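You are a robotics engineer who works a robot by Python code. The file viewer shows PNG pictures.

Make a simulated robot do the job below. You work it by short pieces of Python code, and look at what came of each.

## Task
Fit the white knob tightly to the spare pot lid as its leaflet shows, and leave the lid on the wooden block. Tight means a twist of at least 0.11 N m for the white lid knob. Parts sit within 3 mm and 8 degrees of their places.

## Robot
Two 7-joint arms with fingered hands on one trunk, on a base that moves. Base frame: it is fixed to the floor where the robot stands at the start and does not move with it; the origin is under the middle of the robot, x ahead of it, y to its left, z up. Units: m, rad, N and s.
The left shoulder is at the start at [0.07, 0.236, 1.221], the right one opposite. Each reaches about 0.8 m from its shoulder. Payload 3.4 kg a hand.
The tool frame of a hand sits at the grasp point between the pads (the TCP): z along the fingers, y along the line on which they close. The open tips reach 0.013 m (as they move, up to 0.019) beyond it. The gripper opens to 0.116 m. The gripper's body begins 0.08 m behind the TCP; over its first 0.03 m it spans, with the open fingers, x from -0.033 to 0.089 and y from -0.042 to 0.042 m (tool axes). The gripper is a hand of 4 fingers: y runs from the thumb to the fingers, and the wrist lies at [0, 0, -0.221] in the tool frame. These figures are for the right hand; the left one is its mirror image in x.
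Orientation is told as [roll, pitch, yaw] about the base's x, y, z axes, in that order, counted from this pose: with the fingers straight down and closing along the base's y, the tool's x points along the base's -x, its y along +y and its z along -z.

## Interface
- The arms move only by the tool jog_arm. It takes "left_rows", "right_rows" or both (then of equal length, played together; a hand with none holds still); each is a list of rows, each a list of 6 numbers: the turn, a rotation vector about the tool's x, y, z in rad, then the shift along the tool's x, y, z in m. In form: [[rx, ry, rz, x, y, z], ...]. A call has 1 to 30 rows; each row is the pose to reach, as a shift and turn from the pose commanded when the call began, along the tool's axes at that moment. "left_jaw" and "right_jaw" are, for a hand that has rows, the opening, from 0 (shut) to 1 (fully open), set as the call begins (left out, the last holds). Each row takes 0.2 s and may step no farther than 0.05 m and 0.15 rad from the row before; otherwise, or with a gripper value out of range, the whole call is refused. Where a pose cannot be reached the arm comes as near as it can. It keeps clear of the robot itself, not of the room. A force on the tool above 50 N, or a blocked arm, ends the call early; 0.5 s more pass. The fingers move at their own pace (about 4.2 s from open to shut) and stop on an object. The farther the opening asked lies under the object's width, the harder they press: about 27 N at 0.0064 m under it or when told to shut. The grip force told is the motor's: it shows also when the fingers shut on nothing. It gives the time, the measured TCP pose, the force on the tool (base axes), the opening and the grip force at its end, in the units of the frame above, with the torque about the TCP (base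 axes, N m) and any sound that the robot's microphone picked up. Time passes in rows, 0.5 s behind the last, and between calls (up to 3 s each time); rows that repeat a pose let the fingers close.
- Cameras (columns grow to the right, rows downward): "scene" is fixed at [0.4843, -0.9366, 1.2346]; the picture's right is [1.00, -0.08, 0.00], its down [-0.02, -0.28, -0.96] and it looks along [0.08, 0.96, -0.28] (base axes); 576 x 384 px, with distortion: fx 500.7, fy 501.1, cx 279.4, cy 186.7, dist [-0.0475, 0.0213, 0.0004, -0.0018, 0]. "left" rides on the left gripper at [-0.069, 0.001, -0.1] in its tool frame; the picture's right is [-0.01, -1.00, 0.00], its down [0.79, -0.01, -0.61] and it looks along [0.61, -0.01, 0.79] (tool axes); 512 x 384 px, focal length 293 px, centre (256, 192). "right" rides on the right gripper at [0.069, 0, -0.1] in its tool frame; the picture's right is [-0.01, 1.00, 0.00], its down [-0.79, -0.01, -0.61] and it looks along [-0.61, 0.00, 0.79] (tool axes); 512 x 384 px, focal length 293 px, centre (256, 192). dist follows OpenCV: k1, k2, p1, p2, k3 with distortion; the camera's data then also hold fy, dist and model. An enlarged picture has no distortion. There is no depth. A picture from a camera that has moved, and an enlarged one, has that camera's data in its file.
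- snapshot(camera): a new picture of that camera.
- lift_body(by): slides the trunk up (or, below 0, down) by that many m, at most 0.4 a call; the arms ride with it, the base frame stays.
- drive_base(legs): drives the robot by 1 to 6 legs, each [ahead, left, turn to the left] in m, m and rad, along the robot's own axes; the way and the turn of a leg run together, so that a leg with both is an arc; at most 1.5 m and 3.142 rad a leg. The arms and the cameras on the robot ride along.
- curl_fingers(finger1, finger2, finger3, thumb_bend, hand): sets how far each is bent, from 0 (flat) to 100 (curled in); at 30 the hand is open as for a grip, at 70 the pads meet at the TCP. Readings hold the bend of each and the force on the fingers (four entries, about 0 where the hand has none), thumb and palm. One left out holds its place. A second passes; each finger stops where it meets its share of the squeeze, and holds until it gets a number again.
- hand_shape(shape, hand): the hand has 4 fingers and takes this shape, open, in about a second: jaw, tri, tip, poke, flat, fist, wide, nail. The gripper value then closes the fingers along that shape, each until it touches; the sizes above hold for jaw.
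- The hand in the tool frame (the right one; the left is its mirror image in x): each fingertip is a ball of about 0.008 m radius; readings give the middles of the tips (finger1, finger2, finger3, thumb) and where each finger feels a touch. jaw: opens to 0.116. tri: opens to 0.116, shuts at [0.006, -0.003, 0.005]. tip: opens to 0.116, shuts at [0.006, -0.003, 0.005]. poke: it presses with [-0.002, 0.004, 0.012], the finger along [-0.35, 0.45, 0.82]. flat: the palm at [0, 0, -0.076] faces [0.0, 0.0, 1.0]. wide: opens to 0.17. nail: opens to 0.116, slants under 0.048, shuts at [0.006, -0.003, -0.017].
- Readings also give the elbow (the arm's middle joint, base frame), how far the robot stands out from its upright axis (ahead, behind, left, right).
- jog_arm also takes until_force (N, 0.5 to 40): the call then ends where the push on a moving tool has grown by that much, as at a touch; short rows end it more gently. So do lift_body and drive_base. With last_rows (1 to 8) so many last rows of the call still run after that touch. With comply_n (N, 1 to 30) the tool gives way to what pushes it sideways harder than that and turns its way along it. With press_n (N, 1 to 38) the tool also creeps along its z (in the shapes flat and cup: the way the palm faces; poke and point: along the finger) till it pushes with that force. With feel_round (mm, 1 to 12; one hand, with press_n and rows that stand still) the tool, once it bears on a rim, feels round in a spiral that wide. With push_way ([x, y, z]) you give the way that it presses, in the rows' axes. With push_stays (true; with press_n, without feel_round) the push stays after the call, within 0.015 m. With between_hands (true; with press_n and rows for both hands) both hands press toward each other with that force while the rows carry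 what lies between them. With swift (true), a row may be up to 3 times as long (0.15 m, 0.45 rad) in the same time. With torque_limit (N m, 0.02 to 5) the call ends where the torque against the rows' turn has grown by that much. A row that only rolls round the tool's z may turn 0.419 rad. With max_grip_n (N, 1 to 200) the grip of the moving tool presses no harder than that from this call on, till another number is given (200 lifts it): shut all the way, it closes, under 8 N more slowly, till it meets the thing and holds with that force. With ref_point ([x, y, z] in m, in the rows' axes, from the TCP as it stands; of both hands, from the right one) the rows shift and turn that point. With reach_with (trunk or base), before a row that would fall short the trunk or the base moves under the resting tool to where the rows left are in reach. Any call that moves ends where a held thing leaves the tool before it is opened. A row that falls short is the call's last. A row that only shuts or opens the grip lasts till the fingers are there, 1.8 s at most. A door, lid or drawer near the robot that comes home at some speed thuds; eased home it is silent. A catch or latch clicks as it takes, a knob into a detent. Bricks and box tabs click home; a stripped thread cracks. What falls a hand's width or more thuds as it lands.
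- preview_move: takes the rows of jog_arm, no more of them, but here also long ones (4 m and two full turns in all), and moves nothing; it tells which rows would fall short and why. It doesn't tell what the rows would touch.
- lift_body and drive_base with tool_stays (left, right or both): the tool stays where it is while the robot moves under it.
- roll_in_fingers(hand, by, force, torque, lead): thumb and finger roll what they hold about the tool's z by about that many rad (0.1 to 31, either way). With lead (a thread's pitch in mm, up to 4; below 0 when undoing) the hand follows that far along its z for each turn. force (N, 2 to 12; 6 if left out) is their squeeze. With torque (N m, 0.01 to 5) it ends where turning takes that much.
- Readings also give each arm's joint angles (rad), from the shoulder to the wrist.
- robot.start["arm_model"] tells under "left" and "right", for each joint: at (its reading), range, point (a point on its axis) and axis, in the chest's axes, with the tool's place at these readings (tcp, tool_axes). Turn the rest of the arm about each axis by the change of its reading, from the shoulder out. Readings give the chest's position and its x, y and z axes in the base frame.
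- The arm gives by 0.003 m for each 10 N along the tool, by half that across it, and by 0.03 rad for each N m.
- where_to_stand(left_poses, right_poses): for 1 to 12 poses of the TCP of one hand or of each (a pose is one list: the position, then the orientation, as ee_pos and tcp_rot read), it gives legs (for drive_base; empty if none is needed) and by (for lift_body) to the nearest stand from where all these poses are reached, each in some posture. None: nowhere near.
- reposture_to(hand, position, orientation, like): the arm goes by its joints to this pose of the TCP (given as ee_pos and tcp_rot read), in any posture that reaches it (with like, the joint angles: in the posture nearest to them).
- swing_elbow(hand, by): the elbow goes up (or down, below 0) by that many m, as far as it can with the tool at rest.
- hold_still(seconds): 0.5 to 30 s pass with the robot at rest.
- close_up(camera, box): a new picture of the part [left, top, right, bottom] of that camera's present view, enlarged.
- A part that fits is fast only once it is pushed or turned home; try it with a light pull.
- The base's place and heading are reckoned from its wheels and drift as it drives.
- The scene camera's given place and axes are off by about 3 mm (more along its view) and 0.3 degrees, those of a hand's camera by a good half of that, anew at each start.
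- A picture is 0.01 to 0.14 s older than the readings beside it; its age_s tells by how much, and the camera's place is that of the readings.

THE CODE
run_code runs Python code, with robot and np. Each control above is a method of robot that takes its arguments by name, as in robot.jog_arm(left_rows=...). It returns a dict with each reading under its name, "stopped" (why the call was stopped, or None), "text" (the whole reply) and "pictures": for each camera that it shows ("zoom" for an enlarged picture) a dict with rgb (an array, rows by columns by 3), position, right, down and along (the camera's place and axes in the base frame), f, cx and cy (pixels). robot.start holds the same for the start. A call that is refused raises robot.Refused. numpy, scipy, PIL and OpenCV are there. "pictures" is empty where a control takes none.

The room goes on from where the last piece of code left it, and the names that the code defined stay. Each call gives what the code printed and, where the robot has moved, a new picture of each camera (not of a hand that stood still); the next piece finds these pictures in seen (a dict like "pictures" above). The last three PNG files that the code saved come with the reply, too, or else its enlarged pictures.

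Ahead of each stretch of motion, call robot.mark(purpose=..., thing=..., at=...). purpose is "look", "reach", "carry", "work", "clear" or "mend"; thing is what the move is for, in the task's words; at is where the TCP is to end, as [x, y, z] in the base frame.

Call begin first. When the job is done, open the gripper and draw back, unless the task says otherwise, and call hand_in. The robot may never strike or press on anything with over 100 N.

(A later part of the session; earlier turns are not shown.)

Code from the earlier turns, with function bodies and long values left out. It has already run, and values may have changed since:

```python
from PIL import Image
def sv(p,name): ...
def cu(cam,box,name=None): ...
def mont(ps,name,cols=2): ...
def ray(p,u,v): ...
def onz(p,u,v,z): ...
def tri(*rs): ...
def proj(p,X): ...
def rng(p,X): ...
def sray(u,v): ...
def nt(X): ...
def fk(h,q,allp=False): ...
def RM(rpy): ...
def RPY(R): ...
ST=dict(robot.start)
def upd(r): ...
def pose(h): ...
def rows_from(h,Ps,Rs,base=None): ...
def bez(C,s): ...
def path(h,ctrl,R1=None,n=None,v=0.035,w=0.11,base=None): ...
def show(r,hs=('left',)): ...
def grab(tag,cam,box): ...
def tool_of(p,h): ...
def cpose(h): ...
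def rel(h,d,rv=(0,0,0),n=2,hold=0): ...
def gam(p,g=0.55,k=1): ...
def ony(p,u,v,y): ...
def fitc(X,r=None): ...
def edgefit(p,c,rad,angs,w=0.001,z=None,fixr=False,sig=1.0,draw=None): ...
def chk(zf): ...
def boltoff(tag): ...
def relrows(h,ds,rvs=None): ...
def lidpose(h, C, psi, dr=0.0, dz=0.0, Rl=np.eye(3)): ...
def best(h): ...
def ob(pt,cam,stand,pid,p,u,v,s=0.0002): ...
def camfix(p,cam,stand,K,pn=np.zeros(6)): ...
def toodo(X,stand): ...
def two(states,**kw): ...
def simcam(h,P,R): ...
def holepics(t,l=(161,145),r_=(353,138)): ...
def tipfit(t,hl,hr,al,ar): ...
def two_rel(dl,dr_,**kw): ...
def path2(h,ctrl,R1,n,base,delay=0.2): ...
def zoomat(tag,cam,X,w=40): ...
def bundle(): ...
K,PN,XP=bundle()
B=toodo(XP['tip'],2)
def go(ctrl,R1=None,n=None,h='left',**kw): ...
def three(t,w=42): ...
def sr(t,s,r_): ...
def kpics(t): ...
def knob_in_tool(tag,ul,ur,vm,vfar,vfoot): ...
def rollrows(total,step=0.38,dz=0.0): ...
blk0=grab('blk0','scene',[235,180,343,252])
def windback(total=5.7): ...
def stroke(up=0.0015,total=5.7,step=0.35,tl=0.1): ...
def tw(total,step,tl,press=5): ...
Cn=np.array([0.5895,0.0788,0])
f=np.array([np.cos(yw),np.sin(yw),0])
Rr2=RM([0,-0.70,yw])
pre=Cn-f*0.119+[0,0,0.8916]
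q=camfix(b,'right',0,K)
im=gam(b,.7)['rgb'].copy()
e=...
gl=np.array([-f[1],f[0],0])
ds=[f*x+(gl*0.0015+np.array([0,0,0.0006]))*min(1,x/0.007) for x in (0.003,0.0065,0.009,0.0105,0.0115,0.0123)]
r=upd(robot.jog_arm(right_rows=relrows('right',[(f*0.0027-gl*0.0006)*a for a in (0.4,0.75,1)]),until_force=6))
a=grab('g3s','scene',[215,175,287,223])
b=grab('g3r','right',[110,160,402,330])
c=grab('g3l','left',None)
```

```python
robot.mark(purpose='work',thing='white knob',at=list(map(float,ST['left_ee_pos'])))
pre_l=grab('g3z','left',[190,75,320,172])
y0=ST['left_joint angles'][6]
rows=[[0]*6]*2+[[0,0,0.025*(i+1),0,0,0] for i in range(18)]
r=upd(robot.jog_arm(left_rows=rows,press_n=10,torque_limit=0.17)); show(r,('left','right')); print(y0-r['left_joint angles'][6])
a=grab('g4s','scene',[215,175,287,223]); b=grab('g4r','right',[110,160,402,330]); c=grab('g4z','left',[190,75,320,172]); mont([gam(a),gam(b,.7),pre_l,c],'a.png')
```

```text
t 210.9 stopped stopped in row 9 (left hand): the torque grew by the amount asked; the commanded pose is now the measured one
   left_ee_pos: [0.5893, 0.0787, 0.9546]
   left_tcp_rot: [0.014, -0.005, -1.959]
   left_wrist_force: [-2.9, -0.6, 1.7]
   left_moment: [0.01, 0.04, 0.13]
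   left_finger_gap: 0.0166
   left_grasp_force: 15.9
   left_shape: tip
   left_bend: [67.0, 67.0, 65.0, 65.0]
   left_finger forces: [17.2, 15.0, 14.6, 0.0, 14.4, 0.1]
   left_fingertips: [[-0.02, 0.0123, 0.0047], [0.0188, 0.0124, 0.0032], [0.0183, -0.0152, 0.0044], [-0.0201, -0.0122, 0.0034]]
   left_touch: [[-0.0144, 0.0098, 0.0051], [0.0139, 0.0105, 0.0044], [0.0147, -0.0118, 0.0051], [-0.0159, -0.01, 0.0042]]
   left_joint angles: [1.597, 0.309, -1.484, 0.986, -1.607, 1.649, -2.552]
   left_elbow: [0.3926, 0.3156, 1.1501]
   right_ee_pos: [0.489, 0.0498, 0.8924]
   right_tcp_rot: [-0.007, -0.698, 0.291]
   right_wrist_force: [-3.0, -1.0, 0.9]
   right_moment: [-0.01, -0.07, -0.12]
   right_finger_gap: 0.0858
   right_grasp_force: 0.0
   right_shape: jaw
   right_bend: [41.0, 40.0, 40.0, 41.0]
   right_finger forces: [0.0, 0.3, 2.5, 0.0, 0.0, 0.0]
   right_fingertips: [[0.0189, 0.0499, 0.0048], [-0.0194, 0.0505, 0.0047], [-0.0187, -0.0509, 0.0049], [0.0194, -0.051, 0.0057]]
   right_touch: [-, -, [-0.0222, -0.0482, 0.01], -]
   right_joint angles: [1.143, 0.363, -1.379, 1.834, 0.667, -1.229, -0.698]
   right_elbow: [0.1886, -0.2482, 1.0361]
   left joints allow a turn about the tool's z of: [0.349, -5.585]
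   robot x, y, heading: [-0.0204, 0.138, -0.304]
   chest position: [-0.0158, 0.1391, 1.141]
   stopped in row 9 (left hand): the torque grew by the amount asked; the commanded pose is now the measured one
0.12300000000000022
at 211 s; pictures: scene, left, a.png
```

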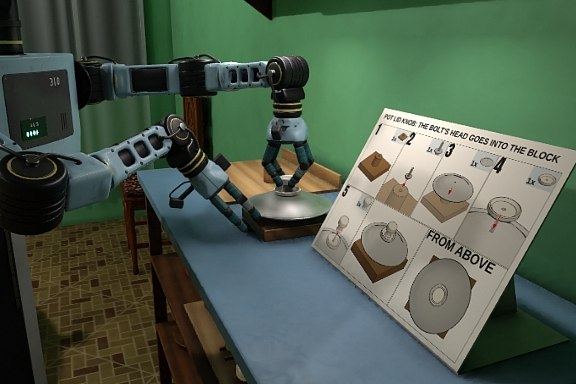

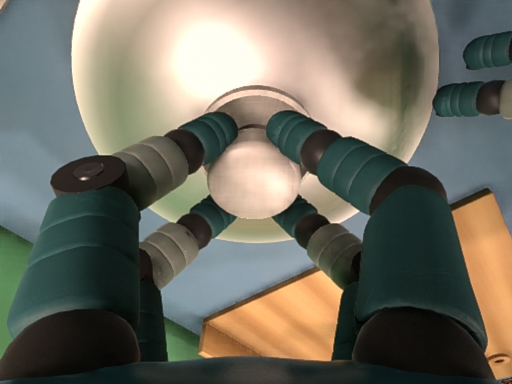

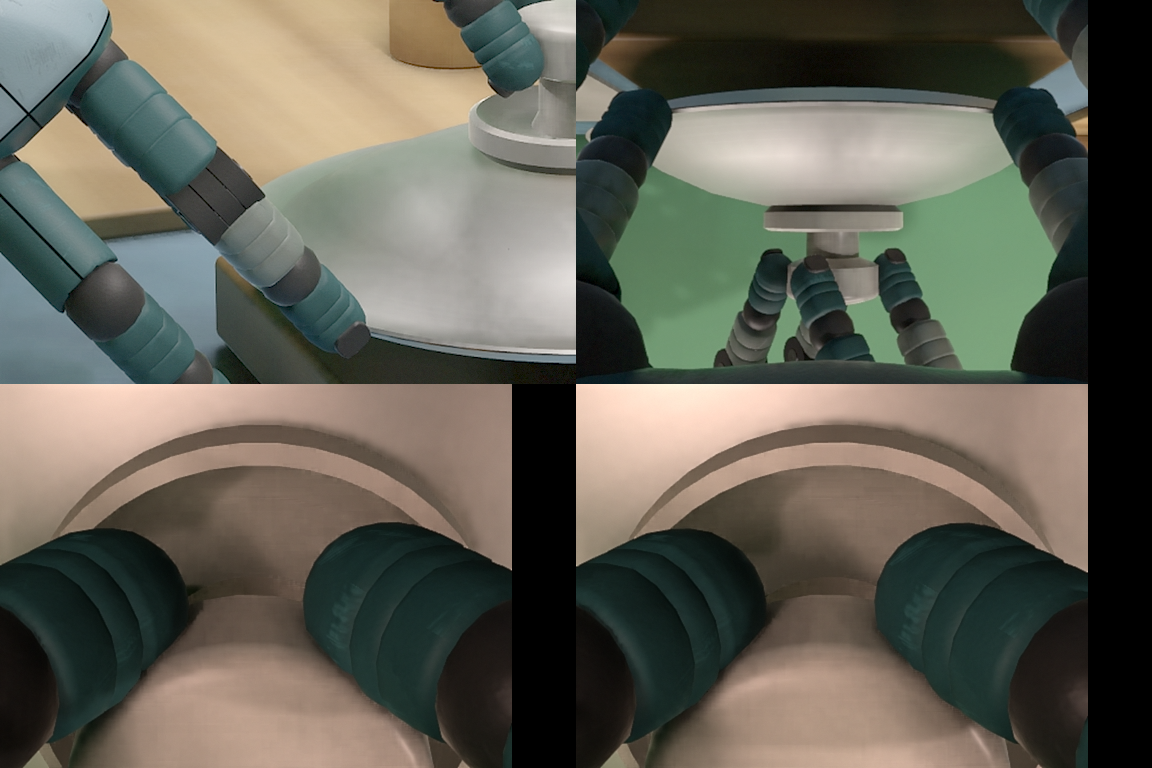

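```python
br=best('right'); tgr=br[0]-f*0.14+[0,0,0.06]
robot.mark(purpose='clear',thing='spare pot lid',at=list(map(float,tgr)))
rr_=path('right',[br[0]-f*0.06,tgr],n=10,base=br)
rl_=[[0,0,-0.05*float(np.clip((i-2)/5,0,1)),0,0,0] for i in range(10)]
r=upd(robot.jog_arm(left_rows=rl_,right_rows=rr_)); show(r,('left','right'))
P,R_=best('left'); tgl=P+[-0.10,0.13,0.13]
robot.mark(purpose='clear',thing='white knob',at=list(map(float,tgl)))
r=upd(robot.jog_arm(left_rows=[[0]*6],left_jaw=0.35)); print(r['left_finger_gap'],r['left_finger forces'])
if max(r['left_finger forces'])<0.5:
    r=upd(robot.jog_arm(left_rows=path('left',[P+[0,0,0.11],tgl],n=14,base=(P,R_)),left_jaw=1.0)); show(r)
a=grab('e1','scene',[235,170,343,242]); b=zoomat('e2','scene',XP['tip'],42); c=zoomat('e3','right',B-[0,0,0.02],220); d=zoomat('e4','right',B,96)
mont([gam(a,.8),gam(b,.8),gam(c,.8),gam(d,.8)],'a.png')
blk3=grab('blk3','scene',[235,180,343,252]); mont([gam(blk0),gam(blk3)],'b.png')
```

```text
t 213.4 stopped None
   left_ee_pos: [0.5919, 0.0792, 0.9546]
   left_tcp_rot: [0.01, -0.004, -1.917]
   left_wrist_force: [-2.7, -1.1, 1.3]
   left_moment: [-0.01, 0.08, -0.01]
   left_finger_gap: 0.0168
   left_grasp_force: 16.6
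   left_shape: tip
   left_bend: [67.0, 67.0, 65.0, 64.0]
   left_finger forces: [17.6, 13.3, 15.6, 0.1, 13.6, 0.1]
   left_fingertips: [[-0.02, 0.0123, 0.0047], [0.0185, 0.0137, 0.0033], [0.0183, -0.0152, 0.0044], [-0.0201, -0.0122, 0.0034]]
   left_touch: [[-0.0147, 0.0104, 0.0043], [0.0139, 0.011, 0.0041], [0.0154, -0.0117, 0.0056], [-0.0161, -0.0096, 0.0042]]
   left_joint angles: [1.597, 0.307, -1.482, 0.977, -1.607, 1.651, -2.513]
   left_elbow: [0.3926, 0.3159, 1.1485]
   right_ee_pos: [0.355, 0.0073, 0.9536]
   right_tcp_rot: [-0.005, -0.697, 0.294]
   right_wrist_force: [-0.3, -0.6, -0.3]
   right_moment: [0.01, 0.0, -0.03]
   right_finger_gap: 0.0857
   right_grasp_force: 0.1
   right_shape: jaw
   right_bend: [41.0, 41.0, 40.0, 41.0]
   right_finger forces: [0.1, 0.0, 0.1, 0.1, 0.0, 0.0]
   right_fingertips: [[0.0189, 0.0499, 0.0048], [-0.0194, 0.0505, 0.0047], [-0.0187, -0.0509, 0.0049], [0.0194, -0.051, 0.0057]]
   right_joint angles: [1.141, 0.693, -1.279, 2.454, 0.752, -1.478, -0.534]
   right_elbow: [0.1342, -0.3161, 1.053]
   left joints allow a turn about the tool's z of: [0.349, -5.411]
   right joints allow a turn about the tool's z of: [4.363, -4.712]
   robot x, y, heading: [-0.0204, 0.138, -0.304]
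   chest position: [-0.0156, 0.139, 1.1412]
0.0415 [0.0, 0.0, 0.1, 0.0, 0.0, 0.0]
t 218.7 stopped None
   left_ee_pos: [0.4899, 0.2099, 1.0826]
   left_tcp_rot: [0.012, -0.004, -1.917]
   left_wrist_force: [0.2, 0.5, -1.0]
   left_moment: [0.01, -0.01, 0.02]
   left_finger_gap: 0.1154
   left_grasp_force: 0.0
   left_shape: tip
   left_bend: [30.0, 30.0, 30.0, 25.0]
   left_finger forces: [0.1, 0.0, 0.1, 0.1, 0.1, 0.1]
   left_fingertips: [[-0.0199, 0.0656, 0.004], [0.0184, 0.0664, 0.0044], [0.0188, -0.0658, 0.0058], [-0.0184, -0.066, 0.0049]]
   left_joint angles: [1.885, 0.866, -1.459, 1.712, -1.318, 1.871, -2.285]
   left_elbow: [0.3565, 0.4657, 1.2039]
   left joints allow a turn about the tool's z of: [0.698, -5.411]
   robot x, y, heading: [-0.0203, 0.138, -0.304]
   chest position: [-0.0146, 0.139, 1.1397]
at 219 s; pictures: scene, right, left, a.png, b.png
```

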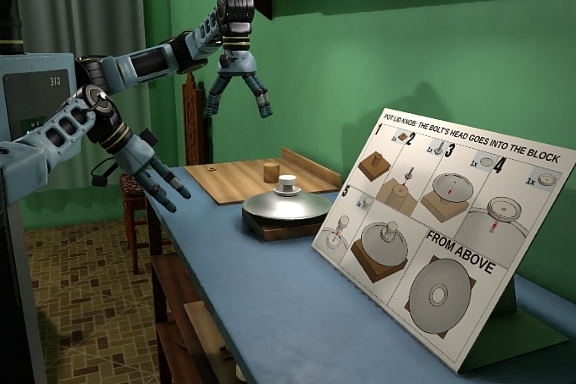

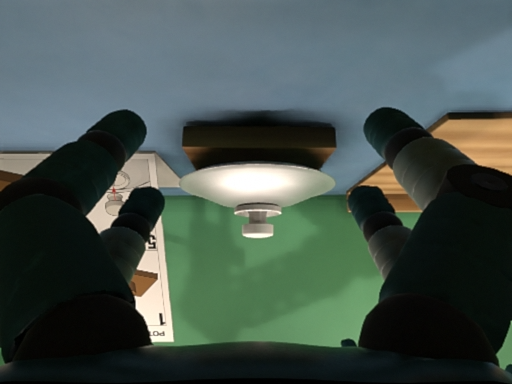

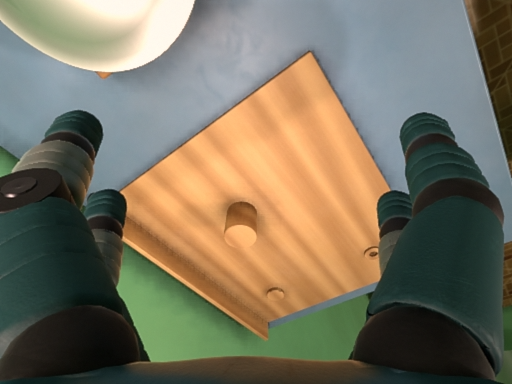

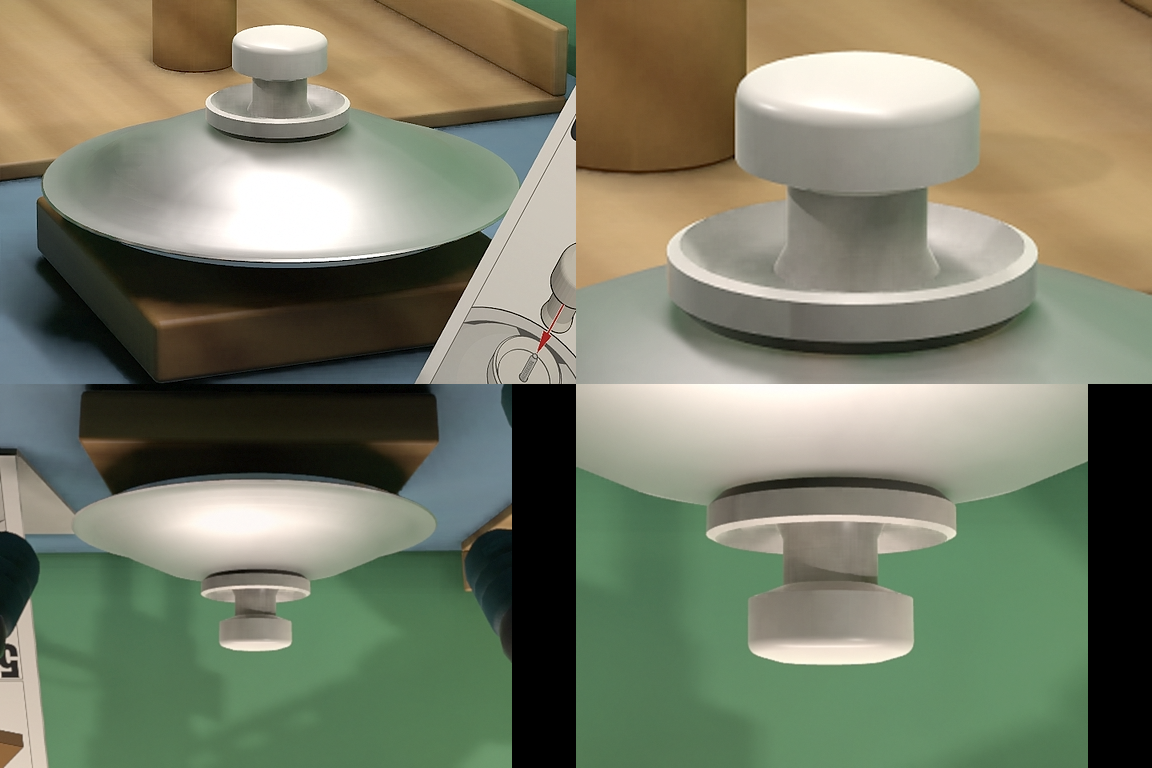

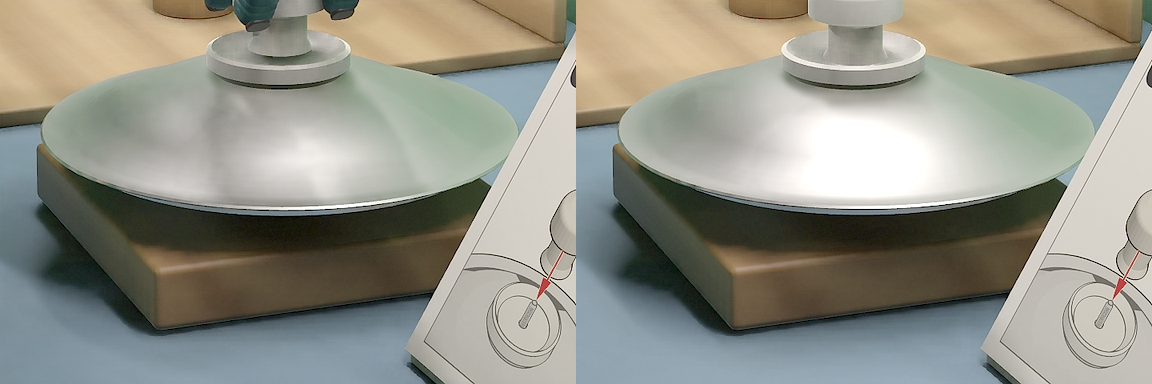

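Request:
hand_in()

```text
Handed in.
```

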